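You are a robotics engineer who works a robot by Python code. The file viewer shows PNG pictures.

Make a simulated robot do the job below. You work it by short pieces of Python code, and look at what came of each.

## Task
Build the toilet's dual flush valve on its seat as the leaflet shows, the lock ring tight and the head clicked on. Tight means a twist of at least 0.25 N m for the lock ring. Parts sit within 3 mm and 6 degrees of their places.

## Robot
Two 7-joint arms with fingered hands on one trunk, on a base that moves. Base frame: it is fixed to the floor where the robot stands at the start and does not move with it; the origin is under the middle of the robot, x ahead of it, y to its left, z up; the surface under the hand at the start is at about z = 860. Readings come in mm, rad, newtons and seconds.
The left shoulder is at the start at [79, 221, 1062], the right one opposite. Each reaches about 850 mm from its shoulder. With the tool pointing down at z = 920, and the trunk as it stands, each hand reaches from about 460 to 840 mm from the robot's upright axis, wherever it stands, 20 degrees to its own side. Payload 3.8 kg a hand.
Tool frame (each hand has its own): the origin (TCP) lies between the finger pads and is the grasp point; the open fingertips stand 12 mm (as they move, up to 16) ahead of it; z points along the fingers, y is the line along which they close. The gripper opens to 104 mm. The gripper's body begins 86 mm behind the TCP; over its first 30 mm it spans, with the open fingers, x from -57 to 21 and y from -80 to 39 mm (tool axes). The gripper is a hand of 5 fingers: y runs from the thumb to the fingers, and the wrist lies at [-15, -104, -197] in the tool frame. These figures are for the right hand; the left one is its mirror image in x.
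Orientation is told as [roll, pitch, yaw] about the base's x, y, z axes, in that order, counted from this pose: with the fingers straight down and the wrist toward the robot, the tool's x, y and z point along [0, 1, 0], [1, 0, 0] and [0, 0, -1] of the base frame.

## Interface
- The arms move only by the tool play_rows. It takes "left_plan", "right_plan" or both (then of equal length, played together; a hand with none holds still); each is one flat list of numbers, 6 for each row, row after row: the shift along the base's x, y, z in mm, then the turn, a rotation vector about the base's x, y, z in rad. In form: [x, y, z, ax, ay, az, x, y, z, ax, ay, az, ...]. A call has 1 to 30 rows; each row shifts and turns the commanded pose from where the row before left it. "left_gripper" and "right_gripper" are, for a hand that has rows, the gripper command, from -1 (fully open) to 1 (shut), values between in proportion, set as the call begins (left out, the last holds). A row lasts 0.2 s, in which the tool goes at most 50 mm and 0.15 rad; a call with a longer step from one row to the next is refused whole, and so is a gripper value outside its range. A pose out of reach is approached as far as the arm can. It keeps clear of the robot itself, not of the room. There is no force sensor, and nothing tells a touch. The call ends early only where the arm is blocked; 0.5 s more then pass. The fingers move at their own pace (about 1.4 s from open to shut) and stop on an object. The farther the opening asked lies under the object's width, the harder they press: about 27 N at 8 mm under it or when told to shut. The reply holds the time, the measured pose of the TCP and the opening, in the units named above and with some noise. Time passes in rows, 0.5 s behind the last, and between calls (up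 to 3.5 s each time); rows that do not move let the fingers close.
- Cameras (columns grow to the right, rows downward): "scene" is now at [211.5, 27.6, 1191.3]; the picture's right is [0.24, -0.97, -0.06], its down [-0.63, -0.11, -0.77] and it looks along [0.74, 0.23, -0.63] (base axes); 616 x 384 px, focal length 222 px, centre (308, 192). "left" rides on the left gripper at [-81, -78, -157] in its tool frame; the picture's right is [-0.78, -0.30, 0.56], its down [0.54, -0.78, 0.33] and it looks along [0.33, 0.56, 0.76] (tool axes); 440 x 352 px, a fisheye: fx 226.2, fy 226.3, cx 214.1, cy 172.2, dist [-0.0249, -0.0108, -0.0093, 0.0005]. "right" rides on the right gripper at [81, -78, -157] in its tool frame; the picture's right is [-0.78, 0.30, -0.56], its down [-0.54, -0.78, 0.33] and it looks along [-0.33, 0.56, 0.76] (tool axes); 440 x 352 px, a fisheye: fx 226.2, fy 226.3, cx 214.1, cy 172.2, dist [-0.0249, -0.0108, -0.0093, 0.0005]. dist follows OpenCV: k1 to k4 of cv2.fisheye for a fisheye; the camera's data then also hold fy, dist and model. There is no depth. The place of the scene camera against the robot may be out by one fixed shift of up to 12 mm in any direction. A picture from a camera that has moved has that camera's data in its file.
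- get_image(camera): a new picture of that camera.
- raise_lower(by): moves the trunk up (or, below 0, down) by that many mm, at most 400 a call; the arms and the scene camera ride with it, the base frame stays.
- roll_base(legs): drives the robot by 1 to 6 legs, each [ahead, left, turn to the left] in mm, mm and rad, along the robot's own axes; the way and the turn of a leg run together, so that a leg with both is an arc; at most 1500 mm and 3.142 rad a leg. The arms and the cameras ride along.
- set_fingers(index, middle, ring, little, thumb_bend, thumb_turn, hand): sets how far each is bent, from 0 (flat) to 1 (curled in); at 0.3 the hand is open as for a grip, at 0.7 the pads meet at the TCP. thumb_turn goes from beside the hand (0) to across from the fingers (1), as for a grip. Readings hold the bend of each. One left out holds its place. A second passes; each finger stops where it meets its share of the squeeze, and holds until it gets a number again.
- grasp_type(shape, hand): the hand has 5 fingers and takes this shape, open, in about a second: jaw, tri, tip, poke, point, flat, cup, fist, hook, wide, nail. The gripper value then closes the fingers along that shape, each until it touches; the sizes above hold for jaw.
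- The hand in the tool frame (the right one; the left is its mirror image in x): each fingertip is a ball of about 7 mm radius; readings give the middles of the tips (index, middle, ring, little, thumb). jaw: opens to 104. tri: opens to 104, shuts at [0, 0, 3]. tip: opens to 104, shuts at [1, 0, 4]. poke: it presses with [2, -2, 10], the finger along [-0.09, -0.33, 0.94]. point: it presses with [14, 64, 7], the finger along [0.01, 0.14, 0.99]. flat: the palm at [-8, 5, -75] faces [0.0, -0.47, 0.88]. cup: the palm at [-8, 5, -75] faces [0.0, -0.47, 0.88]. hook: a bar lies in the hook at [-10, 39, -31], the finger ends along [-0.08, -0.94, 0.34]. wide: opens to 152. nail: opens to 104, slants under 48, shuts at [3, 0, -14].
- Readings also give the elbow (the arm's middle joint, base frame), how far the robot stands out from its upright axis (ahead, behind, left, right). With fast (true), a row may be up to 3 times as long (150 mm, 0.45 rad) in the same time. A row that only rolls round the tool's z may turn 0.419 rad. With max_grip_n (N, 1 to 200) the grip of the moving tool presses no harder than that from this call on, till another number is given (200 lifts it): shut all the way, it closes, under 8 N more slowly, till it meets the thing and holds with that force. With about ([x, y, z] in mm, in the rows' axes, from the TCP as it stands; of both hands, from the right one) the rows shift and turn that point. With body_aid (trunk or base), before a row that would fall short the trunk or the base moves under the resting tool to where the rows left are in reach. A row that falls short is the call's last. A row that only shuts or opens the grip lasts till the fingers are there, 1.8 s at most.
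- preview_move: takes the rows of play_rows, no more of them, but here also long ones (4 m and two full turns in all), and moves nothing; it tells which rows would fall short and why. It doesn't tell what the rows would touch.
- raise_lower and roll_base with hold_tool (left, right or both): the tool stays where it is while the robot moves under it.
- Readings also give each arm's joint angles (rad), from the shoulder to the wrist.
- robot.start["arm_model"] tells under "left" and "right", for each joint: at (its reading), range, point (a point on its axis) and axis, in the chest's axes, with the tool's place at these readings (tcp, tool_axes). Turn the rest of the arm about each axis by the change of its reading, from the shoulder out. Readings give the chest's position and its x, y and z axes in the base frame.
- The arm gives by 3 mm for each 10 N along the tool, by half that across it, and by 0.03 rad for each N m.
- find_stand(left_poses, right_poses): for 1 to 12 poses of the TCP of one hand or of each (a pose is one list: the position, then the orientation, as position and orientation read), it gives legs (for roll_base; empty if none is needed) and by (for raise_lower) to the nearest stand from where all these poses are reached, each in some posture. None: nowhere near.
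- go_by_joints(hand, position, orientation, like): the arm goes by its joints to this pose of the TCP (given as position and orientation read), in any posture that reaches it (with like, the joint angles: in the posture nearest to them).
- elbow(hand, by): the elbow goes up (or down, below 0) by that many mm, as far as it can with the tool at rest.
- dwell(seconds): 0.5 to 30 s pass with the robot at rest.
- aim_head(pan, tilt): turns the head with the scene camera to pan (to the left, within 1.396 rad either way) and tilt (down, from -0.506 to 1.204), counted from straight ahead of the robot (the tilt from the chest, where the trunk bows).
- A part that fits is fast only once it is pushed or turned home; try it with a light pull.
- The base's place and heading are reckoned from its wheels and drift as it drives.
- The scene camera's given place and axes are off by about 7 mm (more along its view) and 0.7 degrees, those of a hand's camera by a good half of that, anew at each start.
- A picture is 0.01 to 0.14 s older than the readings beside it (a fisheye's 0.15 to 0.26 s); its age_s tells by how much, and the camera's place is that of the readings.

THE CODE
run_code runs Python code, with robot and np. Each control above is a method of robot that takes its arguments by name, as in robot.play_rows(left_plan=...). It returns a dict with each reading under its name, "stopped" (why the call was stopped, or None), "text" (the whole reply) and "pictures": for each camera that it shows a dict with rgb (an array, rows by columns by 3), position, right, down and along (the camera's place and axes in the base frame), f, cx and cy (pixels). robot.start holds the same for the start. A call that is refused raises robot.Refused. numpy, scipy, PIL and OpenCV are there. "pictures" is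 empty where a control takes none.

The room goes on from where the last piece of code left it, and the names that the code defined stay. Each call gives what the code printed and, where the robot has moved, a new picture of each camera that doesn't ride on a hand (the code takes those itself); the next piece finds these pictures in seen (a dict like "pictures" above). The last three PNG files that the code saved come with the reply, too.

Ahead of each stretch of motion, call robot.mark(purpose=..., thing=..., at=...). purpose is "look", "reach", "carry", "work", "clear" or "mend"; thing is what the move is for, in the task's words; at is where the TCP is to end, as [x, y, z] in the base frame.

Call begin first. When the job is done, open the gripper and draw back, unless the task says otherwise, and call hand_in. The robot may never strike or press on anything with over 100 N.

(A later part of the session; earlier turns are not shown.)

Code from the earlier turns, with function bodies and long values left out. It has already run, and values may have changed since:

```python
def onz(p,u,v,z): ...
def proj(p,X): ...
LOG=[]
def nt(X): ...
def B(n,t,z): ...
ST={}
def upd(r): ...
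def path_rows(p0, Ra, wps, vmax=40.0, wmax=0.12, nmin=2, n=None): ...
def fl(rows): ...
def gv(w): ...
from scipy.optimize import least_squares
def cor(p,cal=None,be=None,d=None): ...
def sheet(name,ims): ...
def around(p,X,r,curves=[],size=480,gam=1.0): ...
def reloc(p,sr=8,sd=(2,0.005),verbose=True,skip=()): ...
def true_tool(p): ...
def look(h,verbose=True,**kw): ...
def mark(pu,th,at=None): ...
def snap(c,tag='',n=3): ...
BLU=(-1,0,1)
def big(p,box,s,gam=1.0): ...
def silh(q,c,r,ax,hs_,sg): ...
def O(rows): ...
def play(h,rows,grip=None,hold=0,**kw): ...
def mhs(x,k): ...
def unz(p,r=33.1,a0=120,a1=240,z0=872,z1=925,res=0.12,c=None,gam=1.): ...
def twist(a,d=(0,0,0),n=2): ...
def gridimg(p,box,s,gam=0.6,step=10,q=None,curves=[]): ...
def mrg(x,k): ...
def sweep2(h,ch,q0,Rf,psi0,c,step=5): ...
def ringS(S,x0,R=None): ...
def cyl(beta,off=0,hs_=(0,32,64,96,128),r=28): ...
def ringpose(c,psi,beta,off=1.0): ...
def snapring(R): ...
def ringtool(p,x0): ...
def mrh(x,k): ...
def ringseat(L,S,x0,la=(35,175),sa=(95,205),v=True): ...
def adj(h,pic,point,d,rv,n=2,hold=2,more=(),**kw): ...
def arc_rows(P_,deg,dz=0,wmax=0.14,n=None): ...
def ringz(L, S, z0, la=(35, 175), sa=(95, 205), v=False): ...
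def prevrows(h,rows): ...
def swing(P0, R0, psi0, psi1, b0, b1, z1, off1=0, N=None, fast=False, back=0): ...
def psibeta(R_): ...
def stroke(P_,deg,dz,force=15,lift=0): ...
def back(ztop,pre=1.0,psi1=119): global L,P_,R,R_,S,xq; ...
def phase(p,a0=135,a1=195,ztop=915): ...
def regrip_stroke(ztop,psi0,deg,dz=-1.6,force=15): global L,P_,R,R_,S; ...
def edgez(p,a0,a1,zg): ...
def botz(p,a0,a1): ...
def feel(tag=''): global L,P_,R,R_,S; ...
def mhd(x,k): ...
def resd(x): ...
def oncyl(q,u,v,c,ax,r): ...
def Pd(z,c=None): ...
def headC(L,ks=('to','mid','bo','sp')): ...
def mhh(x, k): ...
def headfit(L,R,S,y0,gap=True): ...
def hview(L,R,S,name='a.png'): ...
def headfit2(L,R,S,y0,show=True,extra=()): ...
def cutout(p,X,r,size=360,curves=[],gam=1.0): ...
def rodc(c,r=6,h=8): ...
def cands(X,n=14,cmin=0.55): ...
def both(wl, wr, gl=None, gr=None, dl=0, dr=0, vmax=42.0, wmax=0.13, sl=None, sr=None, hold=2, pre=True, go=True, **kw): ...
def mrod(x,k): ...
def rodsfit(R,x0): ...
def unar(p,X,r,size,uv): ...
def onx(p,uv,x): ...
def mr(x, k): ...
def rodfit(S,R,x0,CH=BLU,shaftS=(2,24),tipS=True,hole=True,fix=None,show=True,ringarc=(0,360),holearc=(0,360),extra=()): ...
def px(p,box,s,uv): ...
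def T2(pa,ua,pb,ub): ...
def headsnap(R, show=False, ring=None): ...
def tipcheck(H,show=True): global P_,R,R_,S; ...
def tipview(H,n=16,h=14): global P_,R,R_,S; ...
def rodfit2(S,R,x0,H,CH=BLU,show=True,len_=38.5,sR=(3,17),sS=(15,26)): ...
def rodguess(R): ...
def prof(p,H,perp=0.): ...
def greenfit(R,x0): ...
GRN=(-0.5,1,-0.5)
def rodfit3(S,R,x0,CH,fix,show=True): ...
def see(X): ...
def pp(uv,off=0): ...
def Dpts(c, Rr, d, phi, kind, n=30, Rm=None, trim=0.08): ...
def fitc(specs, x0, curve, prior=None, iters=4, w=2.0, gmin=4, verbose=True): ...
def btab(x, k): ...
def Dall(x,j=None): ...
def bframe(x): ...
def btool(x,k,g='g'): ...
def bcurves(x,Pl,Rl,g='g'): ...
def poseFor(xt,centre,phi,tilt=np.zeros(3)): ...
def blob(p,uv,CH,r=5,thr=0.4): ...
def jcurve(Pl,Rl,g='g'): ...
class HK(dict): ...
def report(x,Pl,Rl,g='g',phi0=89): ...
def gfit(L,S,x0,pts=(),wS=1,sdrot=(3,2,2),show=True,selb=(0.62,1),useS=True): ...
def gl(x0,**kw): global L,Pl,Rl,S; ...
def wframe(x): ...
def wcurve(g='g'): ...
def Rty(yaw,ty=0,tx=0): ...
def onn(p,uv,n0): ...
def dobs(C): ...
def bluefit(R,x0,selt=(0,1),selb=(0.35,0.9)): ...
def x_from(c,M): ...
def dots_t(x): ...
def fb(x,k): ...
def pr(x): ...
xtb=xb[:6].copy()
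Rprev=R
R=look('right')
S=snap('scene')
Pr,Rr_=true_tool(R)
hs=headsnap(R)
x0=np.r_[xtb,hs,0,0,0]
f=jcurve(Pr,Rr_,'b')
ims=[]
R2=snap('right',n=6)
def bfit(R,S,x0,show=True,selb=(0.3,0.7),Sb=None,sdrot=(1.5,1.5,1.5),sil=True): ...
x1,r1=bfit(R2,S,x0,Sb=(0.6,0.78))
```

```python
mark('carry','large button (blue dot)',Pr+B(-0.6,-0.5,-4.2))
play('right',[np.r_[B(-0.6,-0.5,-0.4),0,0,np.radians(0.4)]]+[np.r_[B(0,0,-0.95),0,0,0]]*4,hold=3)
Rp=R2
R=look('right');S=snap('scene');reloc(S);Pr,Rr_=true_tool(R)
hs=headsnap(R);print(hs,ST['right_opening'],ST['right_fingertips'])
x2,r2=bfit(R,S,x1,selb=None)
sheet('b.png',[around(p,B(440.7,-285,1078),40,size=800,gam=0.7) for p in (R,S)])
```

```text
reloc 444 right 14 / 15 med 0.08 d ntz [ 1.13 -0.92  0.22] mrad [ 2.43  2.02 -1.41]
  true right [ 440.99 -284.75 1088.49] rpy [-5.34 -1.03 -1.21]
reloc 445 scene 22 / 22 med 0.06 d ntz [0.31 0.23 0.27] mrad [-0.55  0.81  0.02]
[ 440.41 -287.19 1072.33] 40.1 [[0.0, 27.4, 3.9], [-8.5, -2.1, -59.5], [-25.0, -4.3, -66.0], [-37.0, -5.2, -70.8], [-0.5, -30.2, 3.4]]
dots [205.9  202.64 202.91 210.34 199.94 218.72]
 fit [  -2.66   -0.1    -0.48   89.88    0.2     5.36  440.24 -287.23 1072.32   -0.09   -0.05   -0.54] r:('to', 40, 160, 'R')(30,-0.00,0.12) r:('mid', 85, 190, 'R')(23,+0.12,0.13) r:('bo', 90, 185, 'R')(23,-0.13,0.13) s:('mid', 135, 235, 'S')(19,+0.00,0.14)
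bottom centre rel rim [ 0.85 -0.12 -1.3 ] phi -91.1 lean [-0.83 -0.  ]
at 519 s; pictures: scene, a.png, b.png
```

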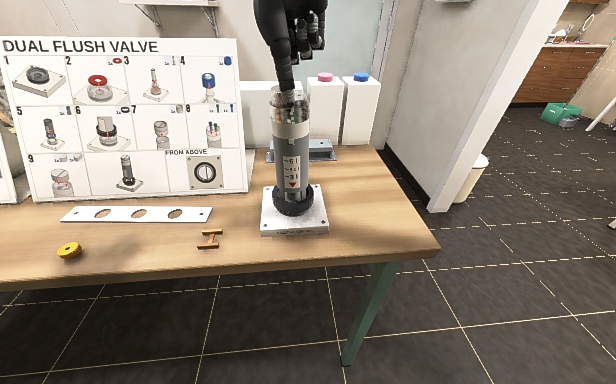

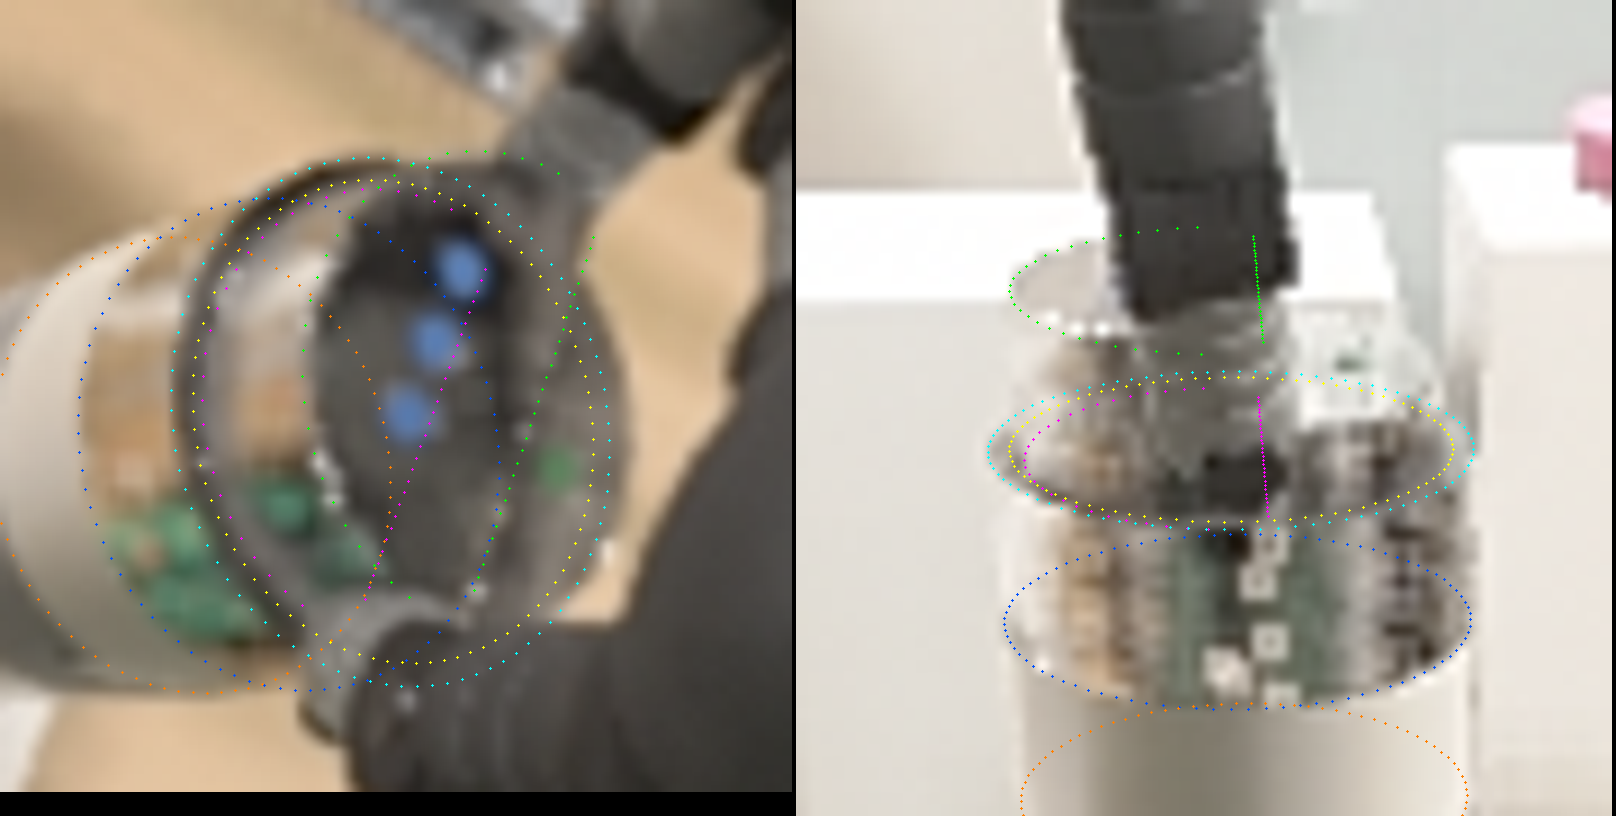

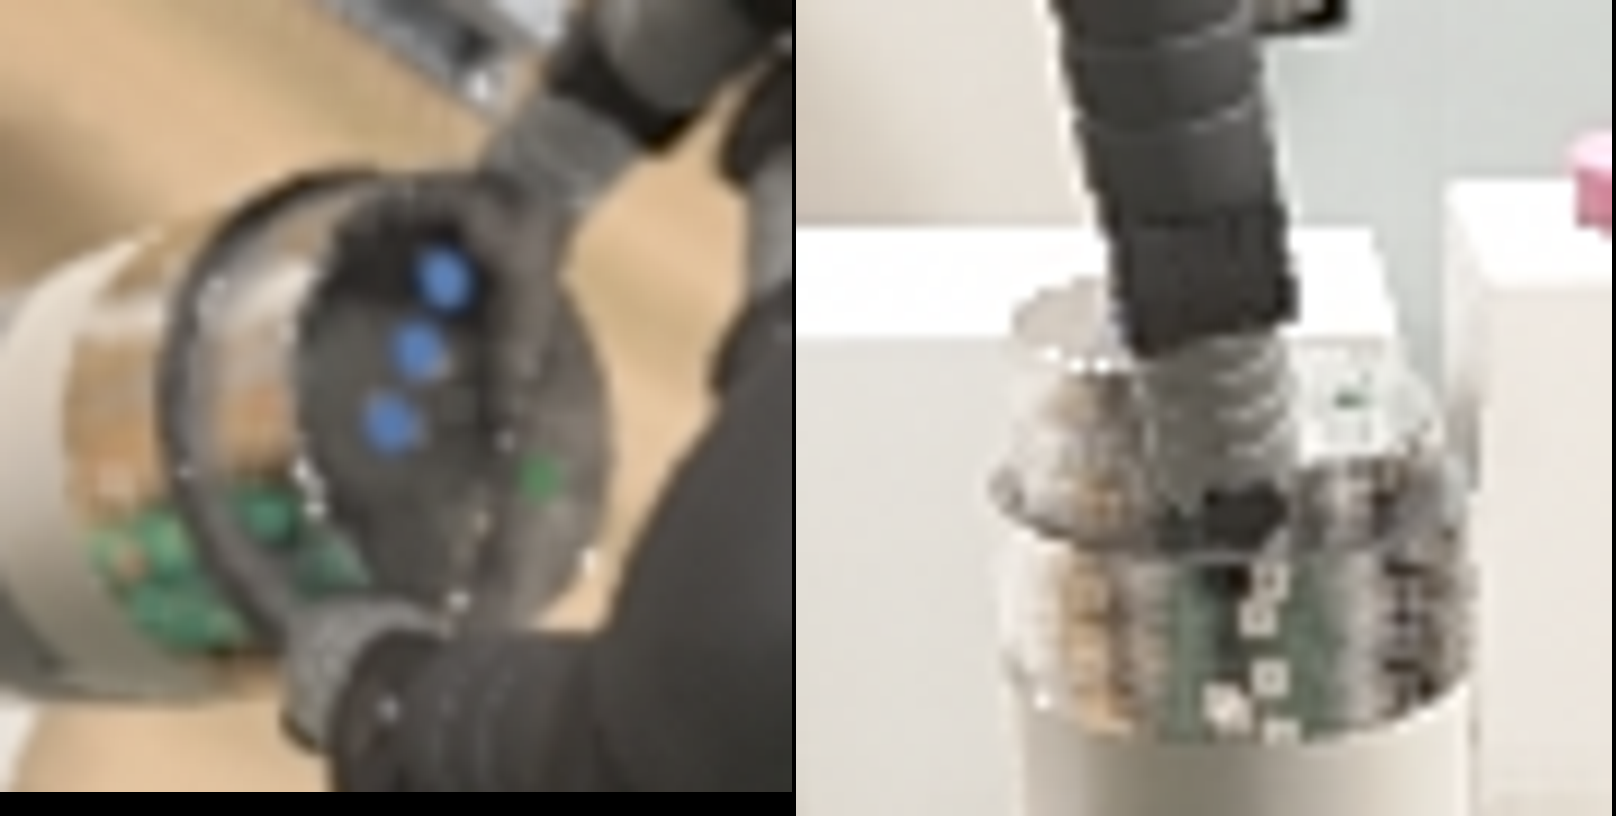

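```python
mark('carry','large button (blue dot)',Pr+B(-0.4,0.3,-3))
play('right',[np.r_[B(-0.4,0.3,-1),0,0,0]]+[np.r_[B(0,0,-1),0,0,0]]*2,hold=3)
R=look('right');S=snap('scene');reloc(S);Pr,Rr_=true_tool(R)
hs=headsnap(R);print(hs,ST['right_opening'],ST['right_fingertips'])
x3,r3=bfit(R,S,x2,selb=None)
sheet('b.png',[around(p,B(440.7,-285,1078),40,size=800,gam=0.7) for p in (R,S)])
```

```text
reloc 446 right 14 / 14 med 0.04 d ntz [ 0.12 -2.7  -0.6 ] mrad [2.25 1.51 2.78]
  true right [ 442.19 -285.1  1085.89] rpy [-5.29 -1.03 -1.16]
reloc 447 scene 22 / 22 med 0.06 d ntz [0.28 0.34 0.34] mrad [-0.61  0.73 -0.09]
[ 440.09 -286.77 1073.15] 40.1 [[0.0, 27.4, 3.9], [-8.5, -2.1, -59.5], [-25.0, -4.3, -66.0], [-37.0, -5.2, -70.8], [-0.5, -30.2, 3.4]]
dots [205.91 202.62 202.89 210.32 199.93 218.7 ]
 fit [  -2.64   -0.09   -0.48   89.9     0.13    5.36  440.41 -287.11 1072.33    0.26   -0.92   -0.37] r:('to', 40, 160, 'R')(29,+0.01,0.14) r:('mid', 85, 190, 'R')(23,-0.12,0.25) r:('bo', 90, 185, 'R')(23,-0.13,0.13) s:('mid', 135, 235, 'S')(22,-0.02,0.31)
bottom centre rel rim [ 1.91 -0.56 -3.91] phi -91.1 lean [-0.9  -0.06]
at 520 s; pictures: scene, a.png, b.png
```

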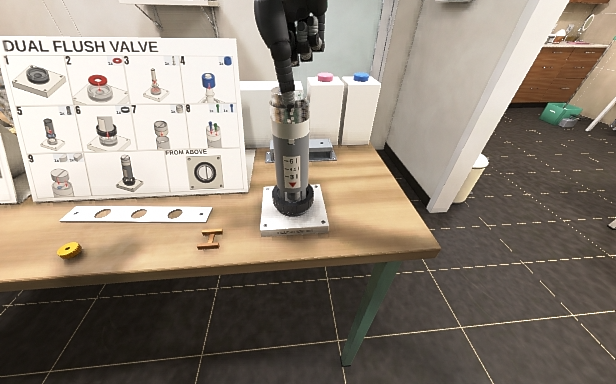

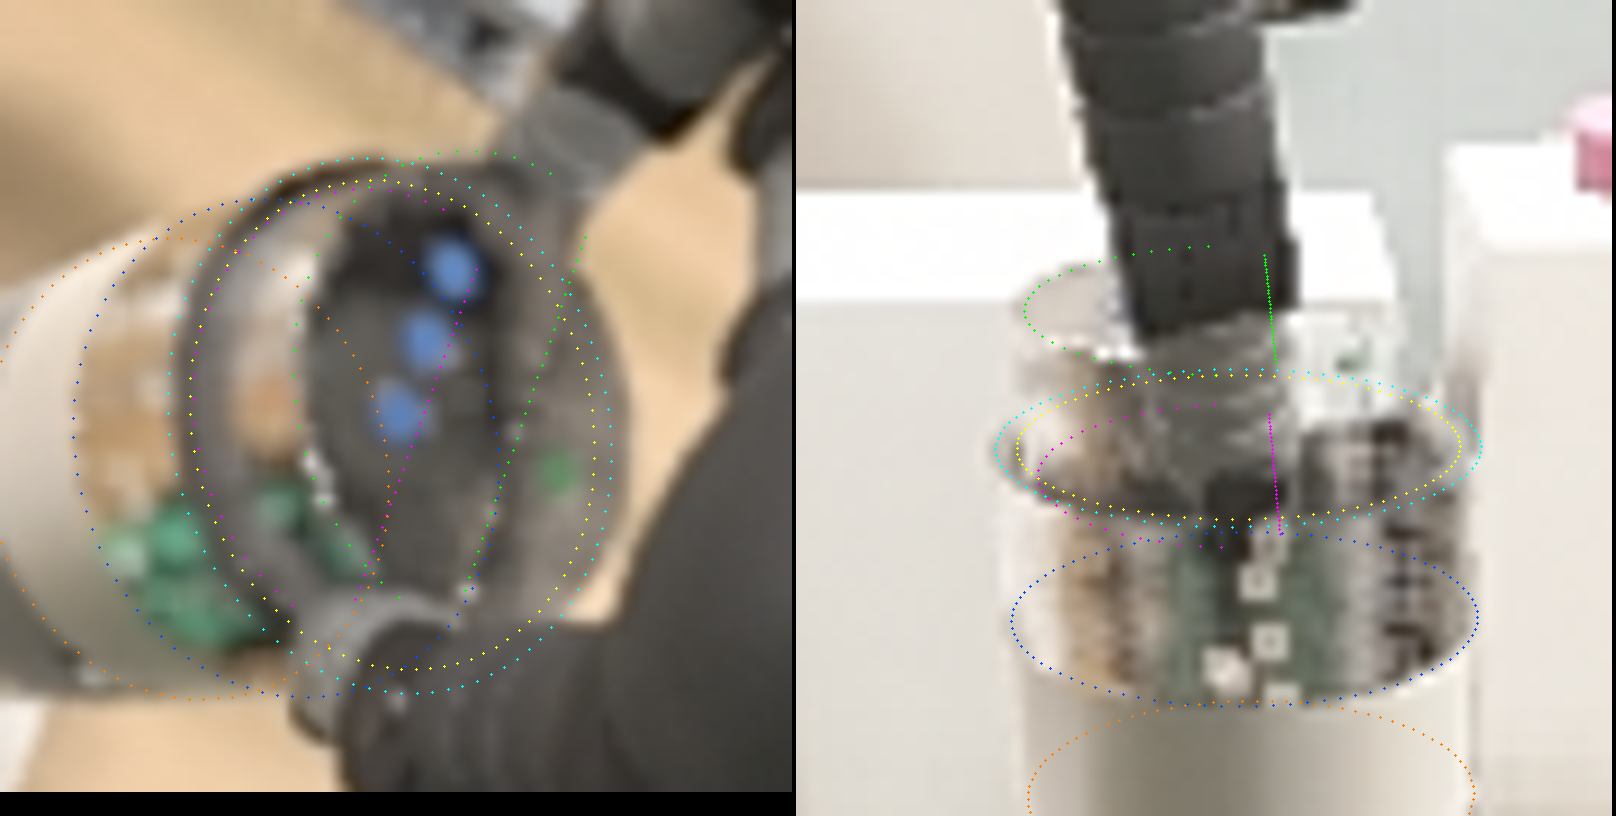

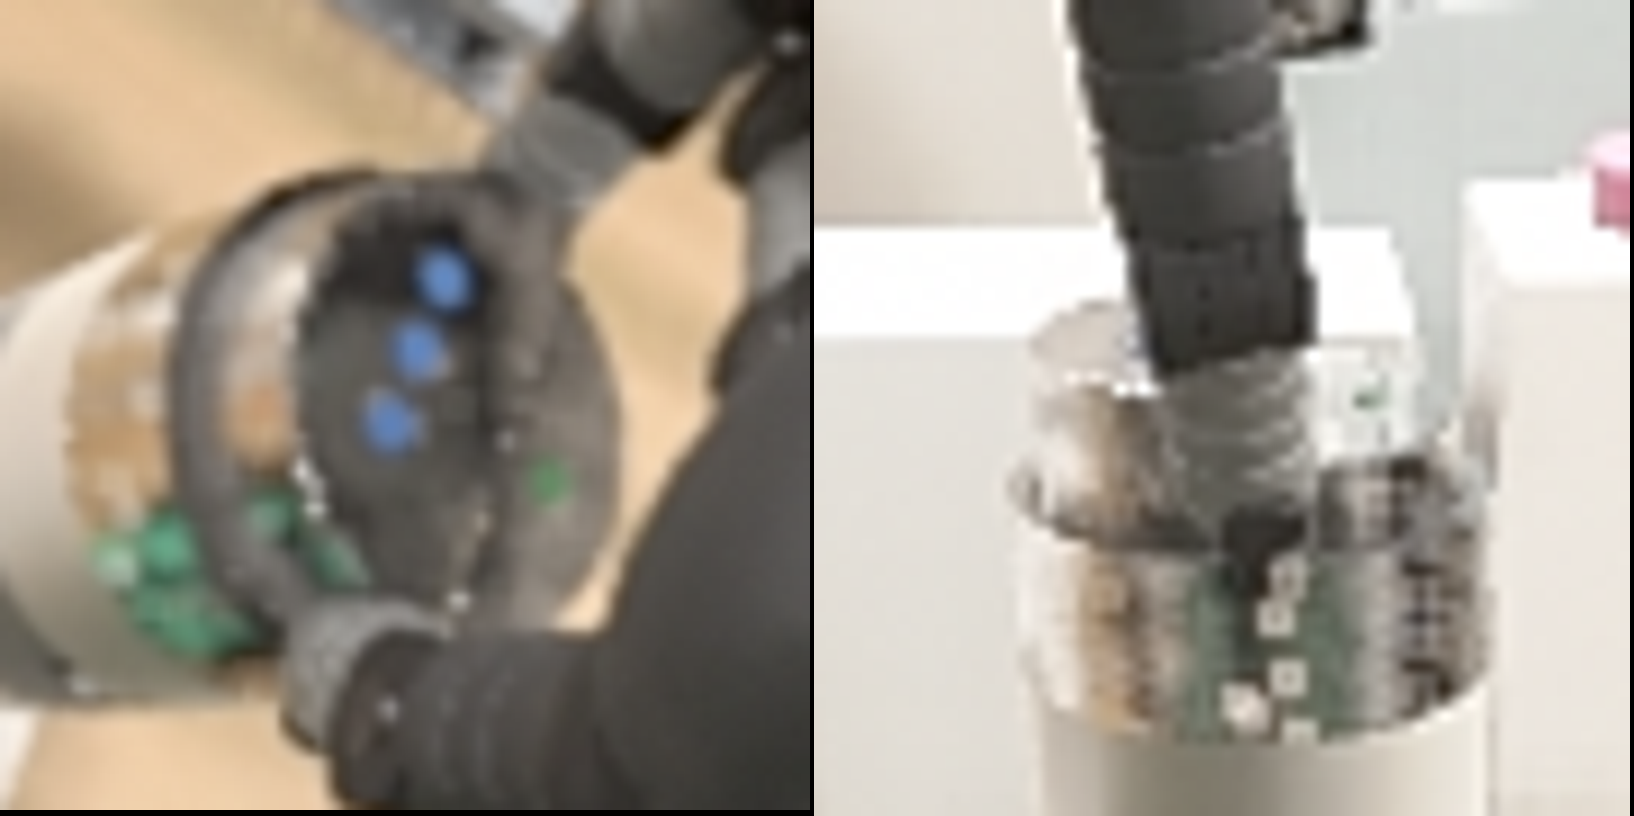

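```python
mark('clear','large button (blue dot)',Pr+B(-0.8,0.4,35))
play('right',[np.r_[B(-0.8,0.4,0),0,0,0]],hold=1)
play('right',[np.zeros(6)]*4+[np.r_[B(0,0,z),0,0,0] for z in (4,8,11,12)],grip=gv(64),hold=3,max_grip_n=20)
R=look('right');S=snap('scene');reloc(S);Pr,Rr_=true_tool(R);print(ST['right_opening'])
sheet('b.png',[around(p,B(440.7,-287,1072),42,size=800,gam=0.7) for p in (R,S)])
```

```text
reloc 448 right 15 / 15 med 0.06 d ntz [ 0.18 -1.16 -0.16] mrad [ 1.5   0.05 -0.25]
  true right [ 441.65 -285.28 1121.27] rpy [-5.35 -1.06 -1.21]
reloc 449 scene 22 / 22 med 0.06 d ntz [0.39 0.35 0.41] mrad [-0.6   0.88 -0.02]
66.1
at 524 s; pictures: scene, b.png
```

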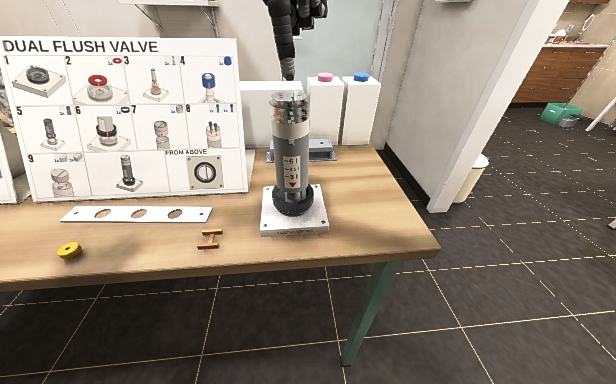

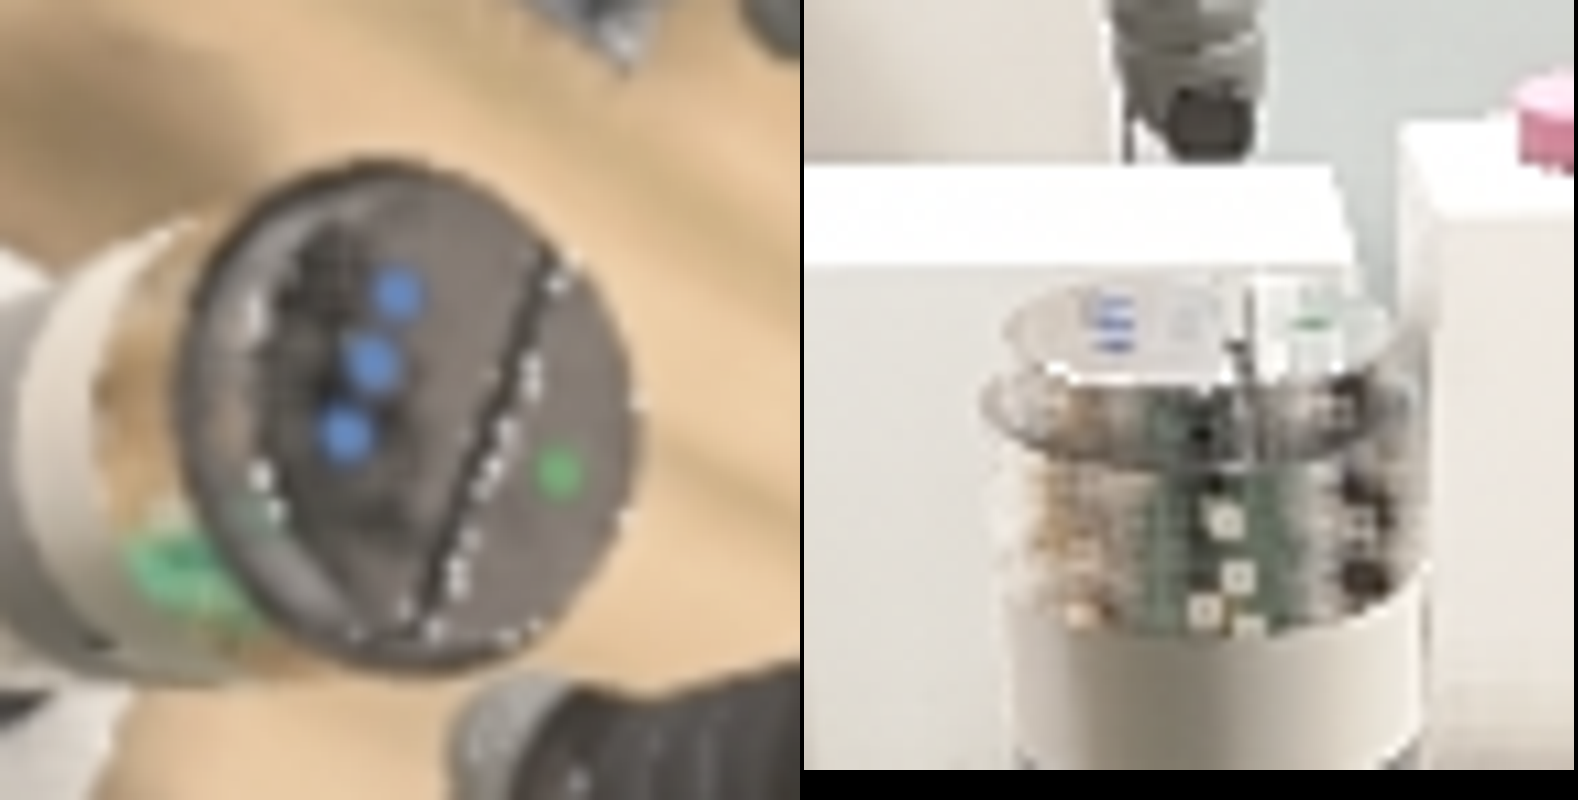

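```python
qR=cor(R);qS=HK(cor(S))
def tri2(a,b):
    def r(X): return np.r_[proj(qR,B(*X))[0]-a,proj(qS,B(*X))[0]-b]
    s=least_squares(r,[440,-285,1080]);return s.x,s.fun
for nm,X,CH in (('g',B(440.7,-301.5,1080.3),GRN),('b0',B(448.7,-277.7,1080.3),BLU),('b1',B(440.7,-277.7,1080.3),BLU),('b2',B(432.7,-277.7,1080.3),BLU)):
    a=blob(R,proj(qR,X)[0],CH,r=4);print(nm,a,proj(qR,X)[0],nt(onz(qR,a[0],a[1],1080.5)))
    if nm in('g','b1'):
        b=blob(S,proj(qS,X)[0],CH,r=6);print('  S',b,proj(qS,X)[0],tri2(a,b))
S6=snap('scene',n=8);S6['d']=S['d']
sheet('a.png',[big(S6,(0,35,250,205),5,1.2)])
sheet('b.png',[big(S6,(250,80,340,245),6,1.0),big(R,(0,0,440,352),2,0.8)])
```

```text
g [195.42 228.76] [195.72 228.3 ] [ 439.99 -301.22 1080.5 ]
  S [298.78  94.61] [299.09  94.88] (array([ 439.84, -301.  , 1080.9 ]), array([ 0.01,  0.  , -0.01,  0.  ]))
b0 [179.33 210.94] [180.2  210.91] [ 448.08 -276.73 1080.5 ]
b1 [176.79 217.78] [177.53 217.79] [ 440.22 -276.85 1080.5 ]
  S [280.79  94.96] [281.56  95.12] (array([ 440.13, -276.72, 1080.72]), array([-0.02, -0.01,  0.03, -0.02]))
b2 [174.17 224.89] [174.81 224.83] [ 432.23 -276.98 1080.5 ]
at 524 s; pictures: a.png, b.png
```

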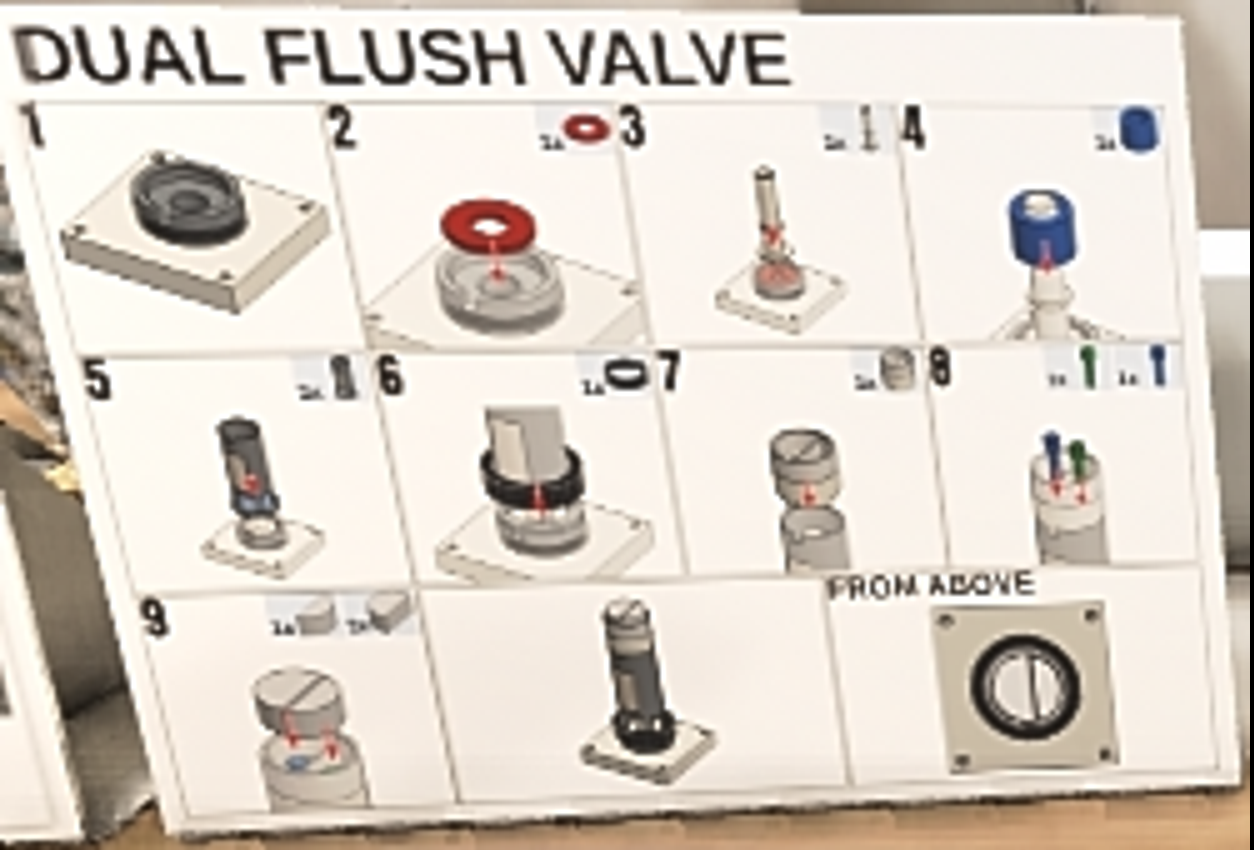

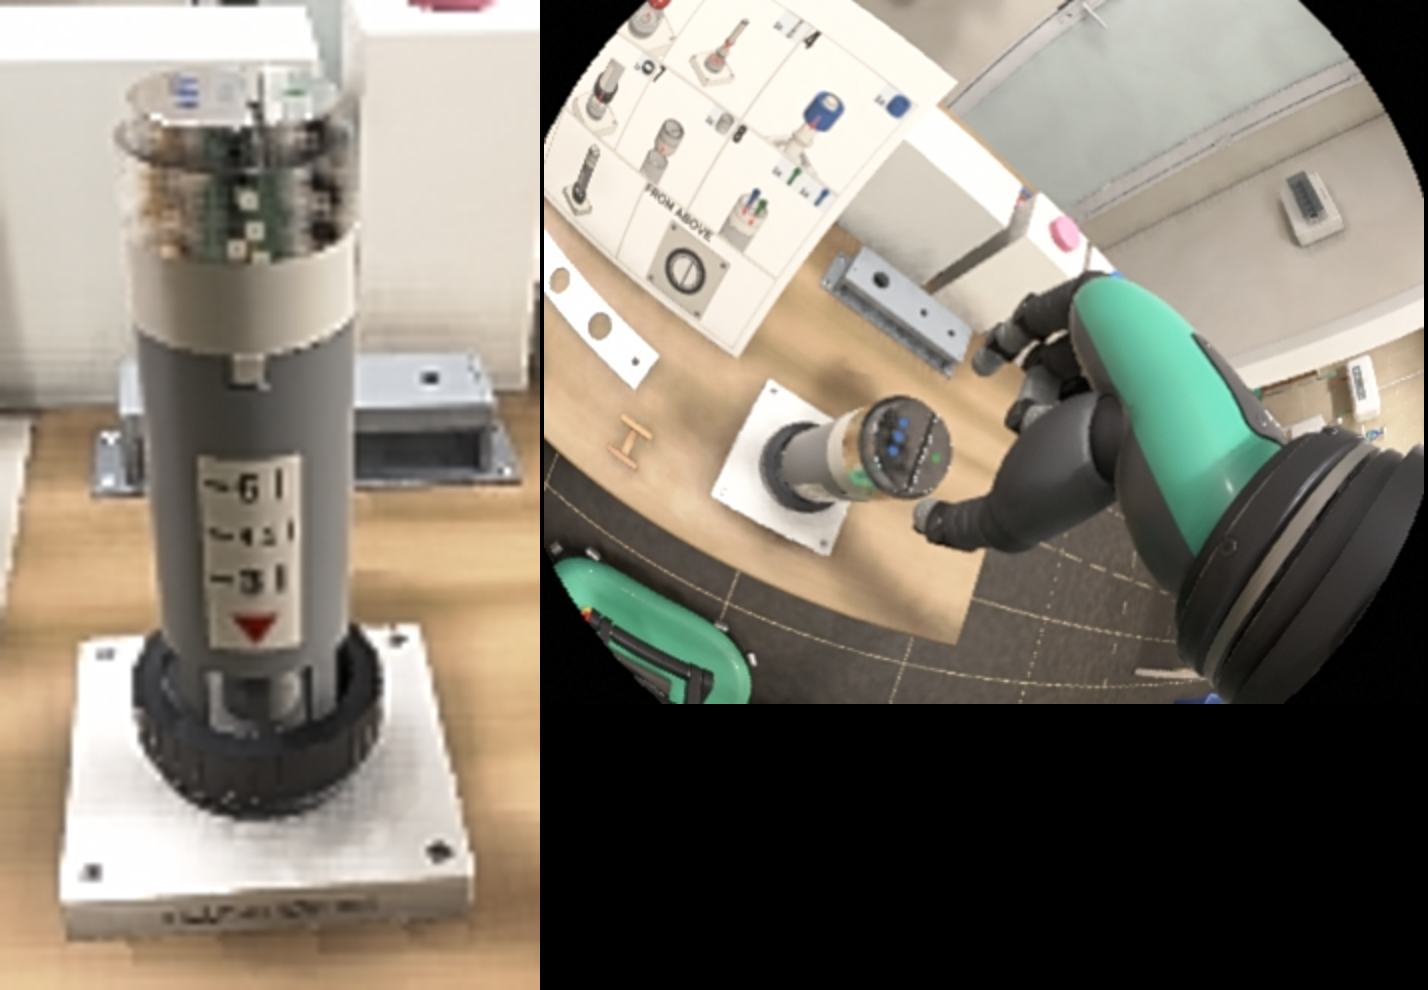

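```python
tgt=Pr+B(-70,-110,45)
mark('clear','dual flush valve',tgt)
rows=np.vstack([O(path_rows(Pr,Rr_,[(Pr+B(-8,-14,28),Rr_),(tgt,Rr_)],30,0.12,2)),np.zeros((1,6))])
print(robot.preview_move(right_plan=fl(rows))['text'][:300])
r=upd(robot.play_rows(right_plan=fl(rows),left_plan=fl(np.zeros_like(rows)),right_gripper=-1.0,left_gripper=-1.0))
print(r['stopped'],ST['right_opening'],ST['left_opening'])
R=look('right');S=snap('scene',n=6);reloc(S)
sheet('a.png',[big(S,(0,0,616,384),2,1.0)])
sheet('b.png',[big(S,(250,80,340,245),6,1.0),around(R,B(440.7,-287,1000),130,size=900,gam=0.8)])
```

```text
every row is in reach
right fingertips at the last pose, as now bent (base frame): [[536.0, -271.0, 1162.0], [495.0, -285.0, 1214.0], [496.0, -301.0, 1224.0], [498.0, -312.0, 1231.0], [460.0, -291.0, 1162.0]]
None 98.1 101.8
reloc 451 right 16 / 16 med 0.08 d ntz [-0.62 -1.66  0.61] mrad [ 1.69 -2.45 -0.34]
  true right [ 370.76 -395.19 1165.43] rpy [-5.27 -1.15 -1.26]
reloc 452 scene 22 / 22 med 0.06 d ntz [ 0.22  0.34 -0.05] mrad [-0.43  0.19 -0.22]
at 526 s; pictures: scene, a.png, b.png
```

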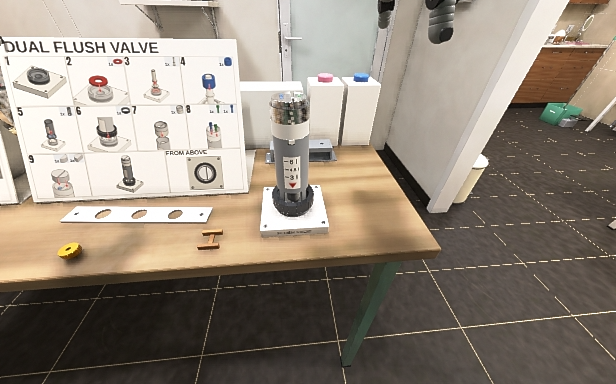

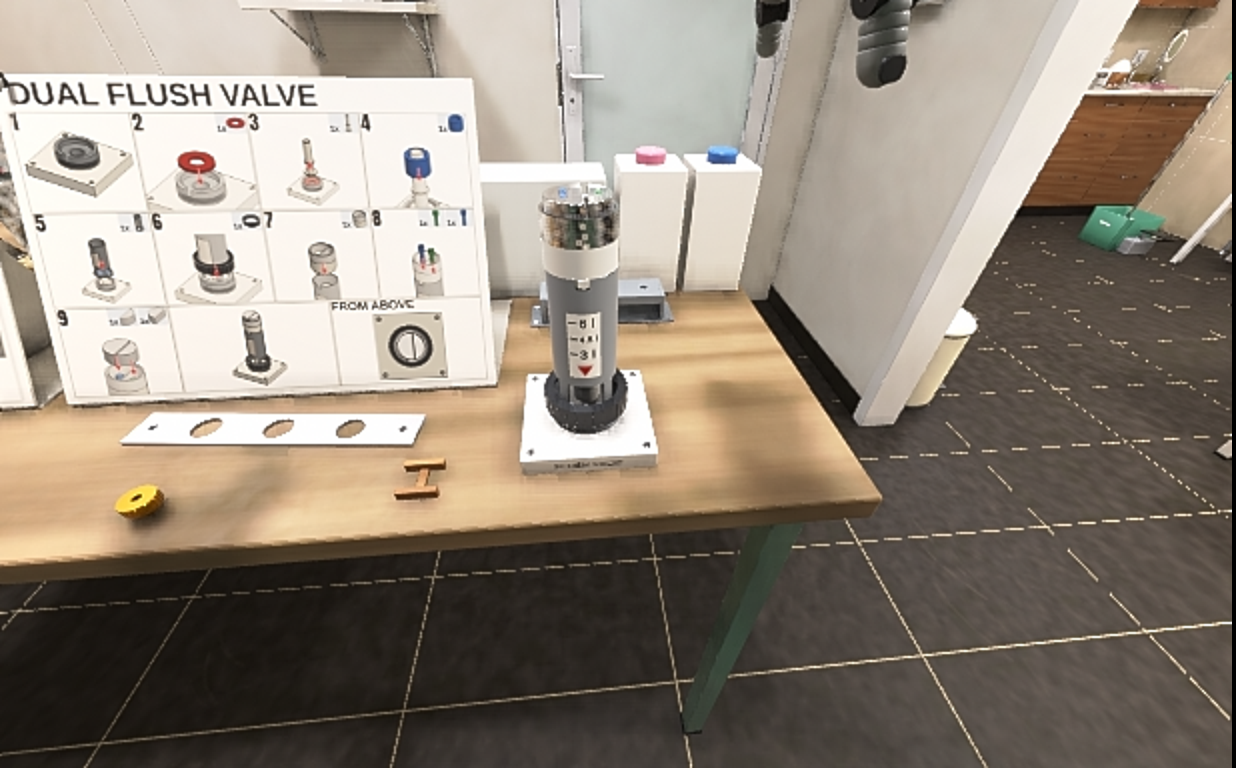

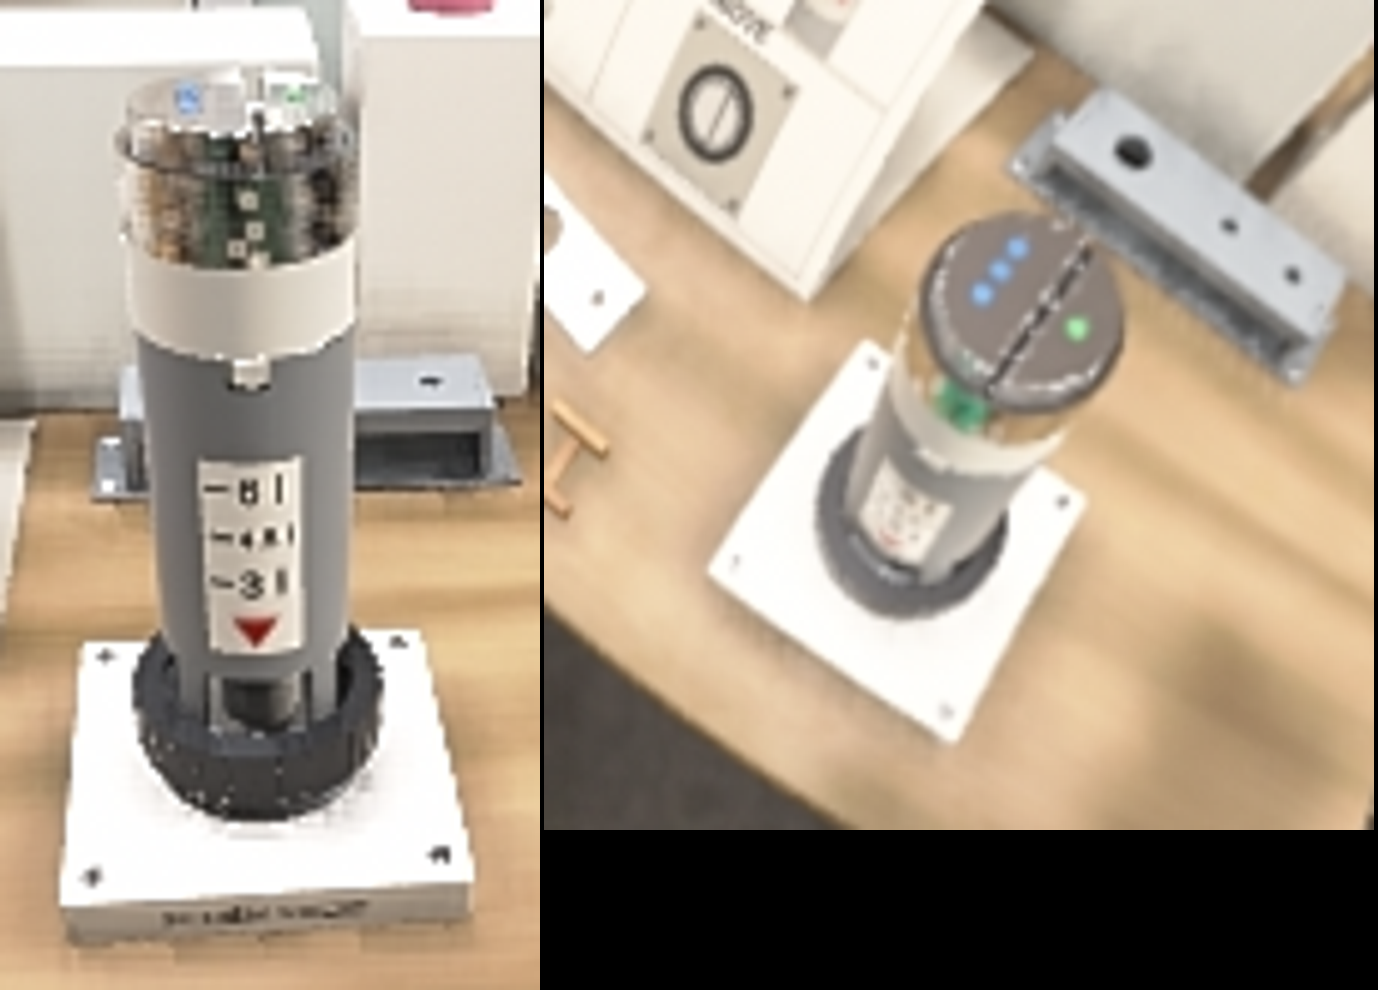

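Request:
hand_in()

```text
Handed in.
```

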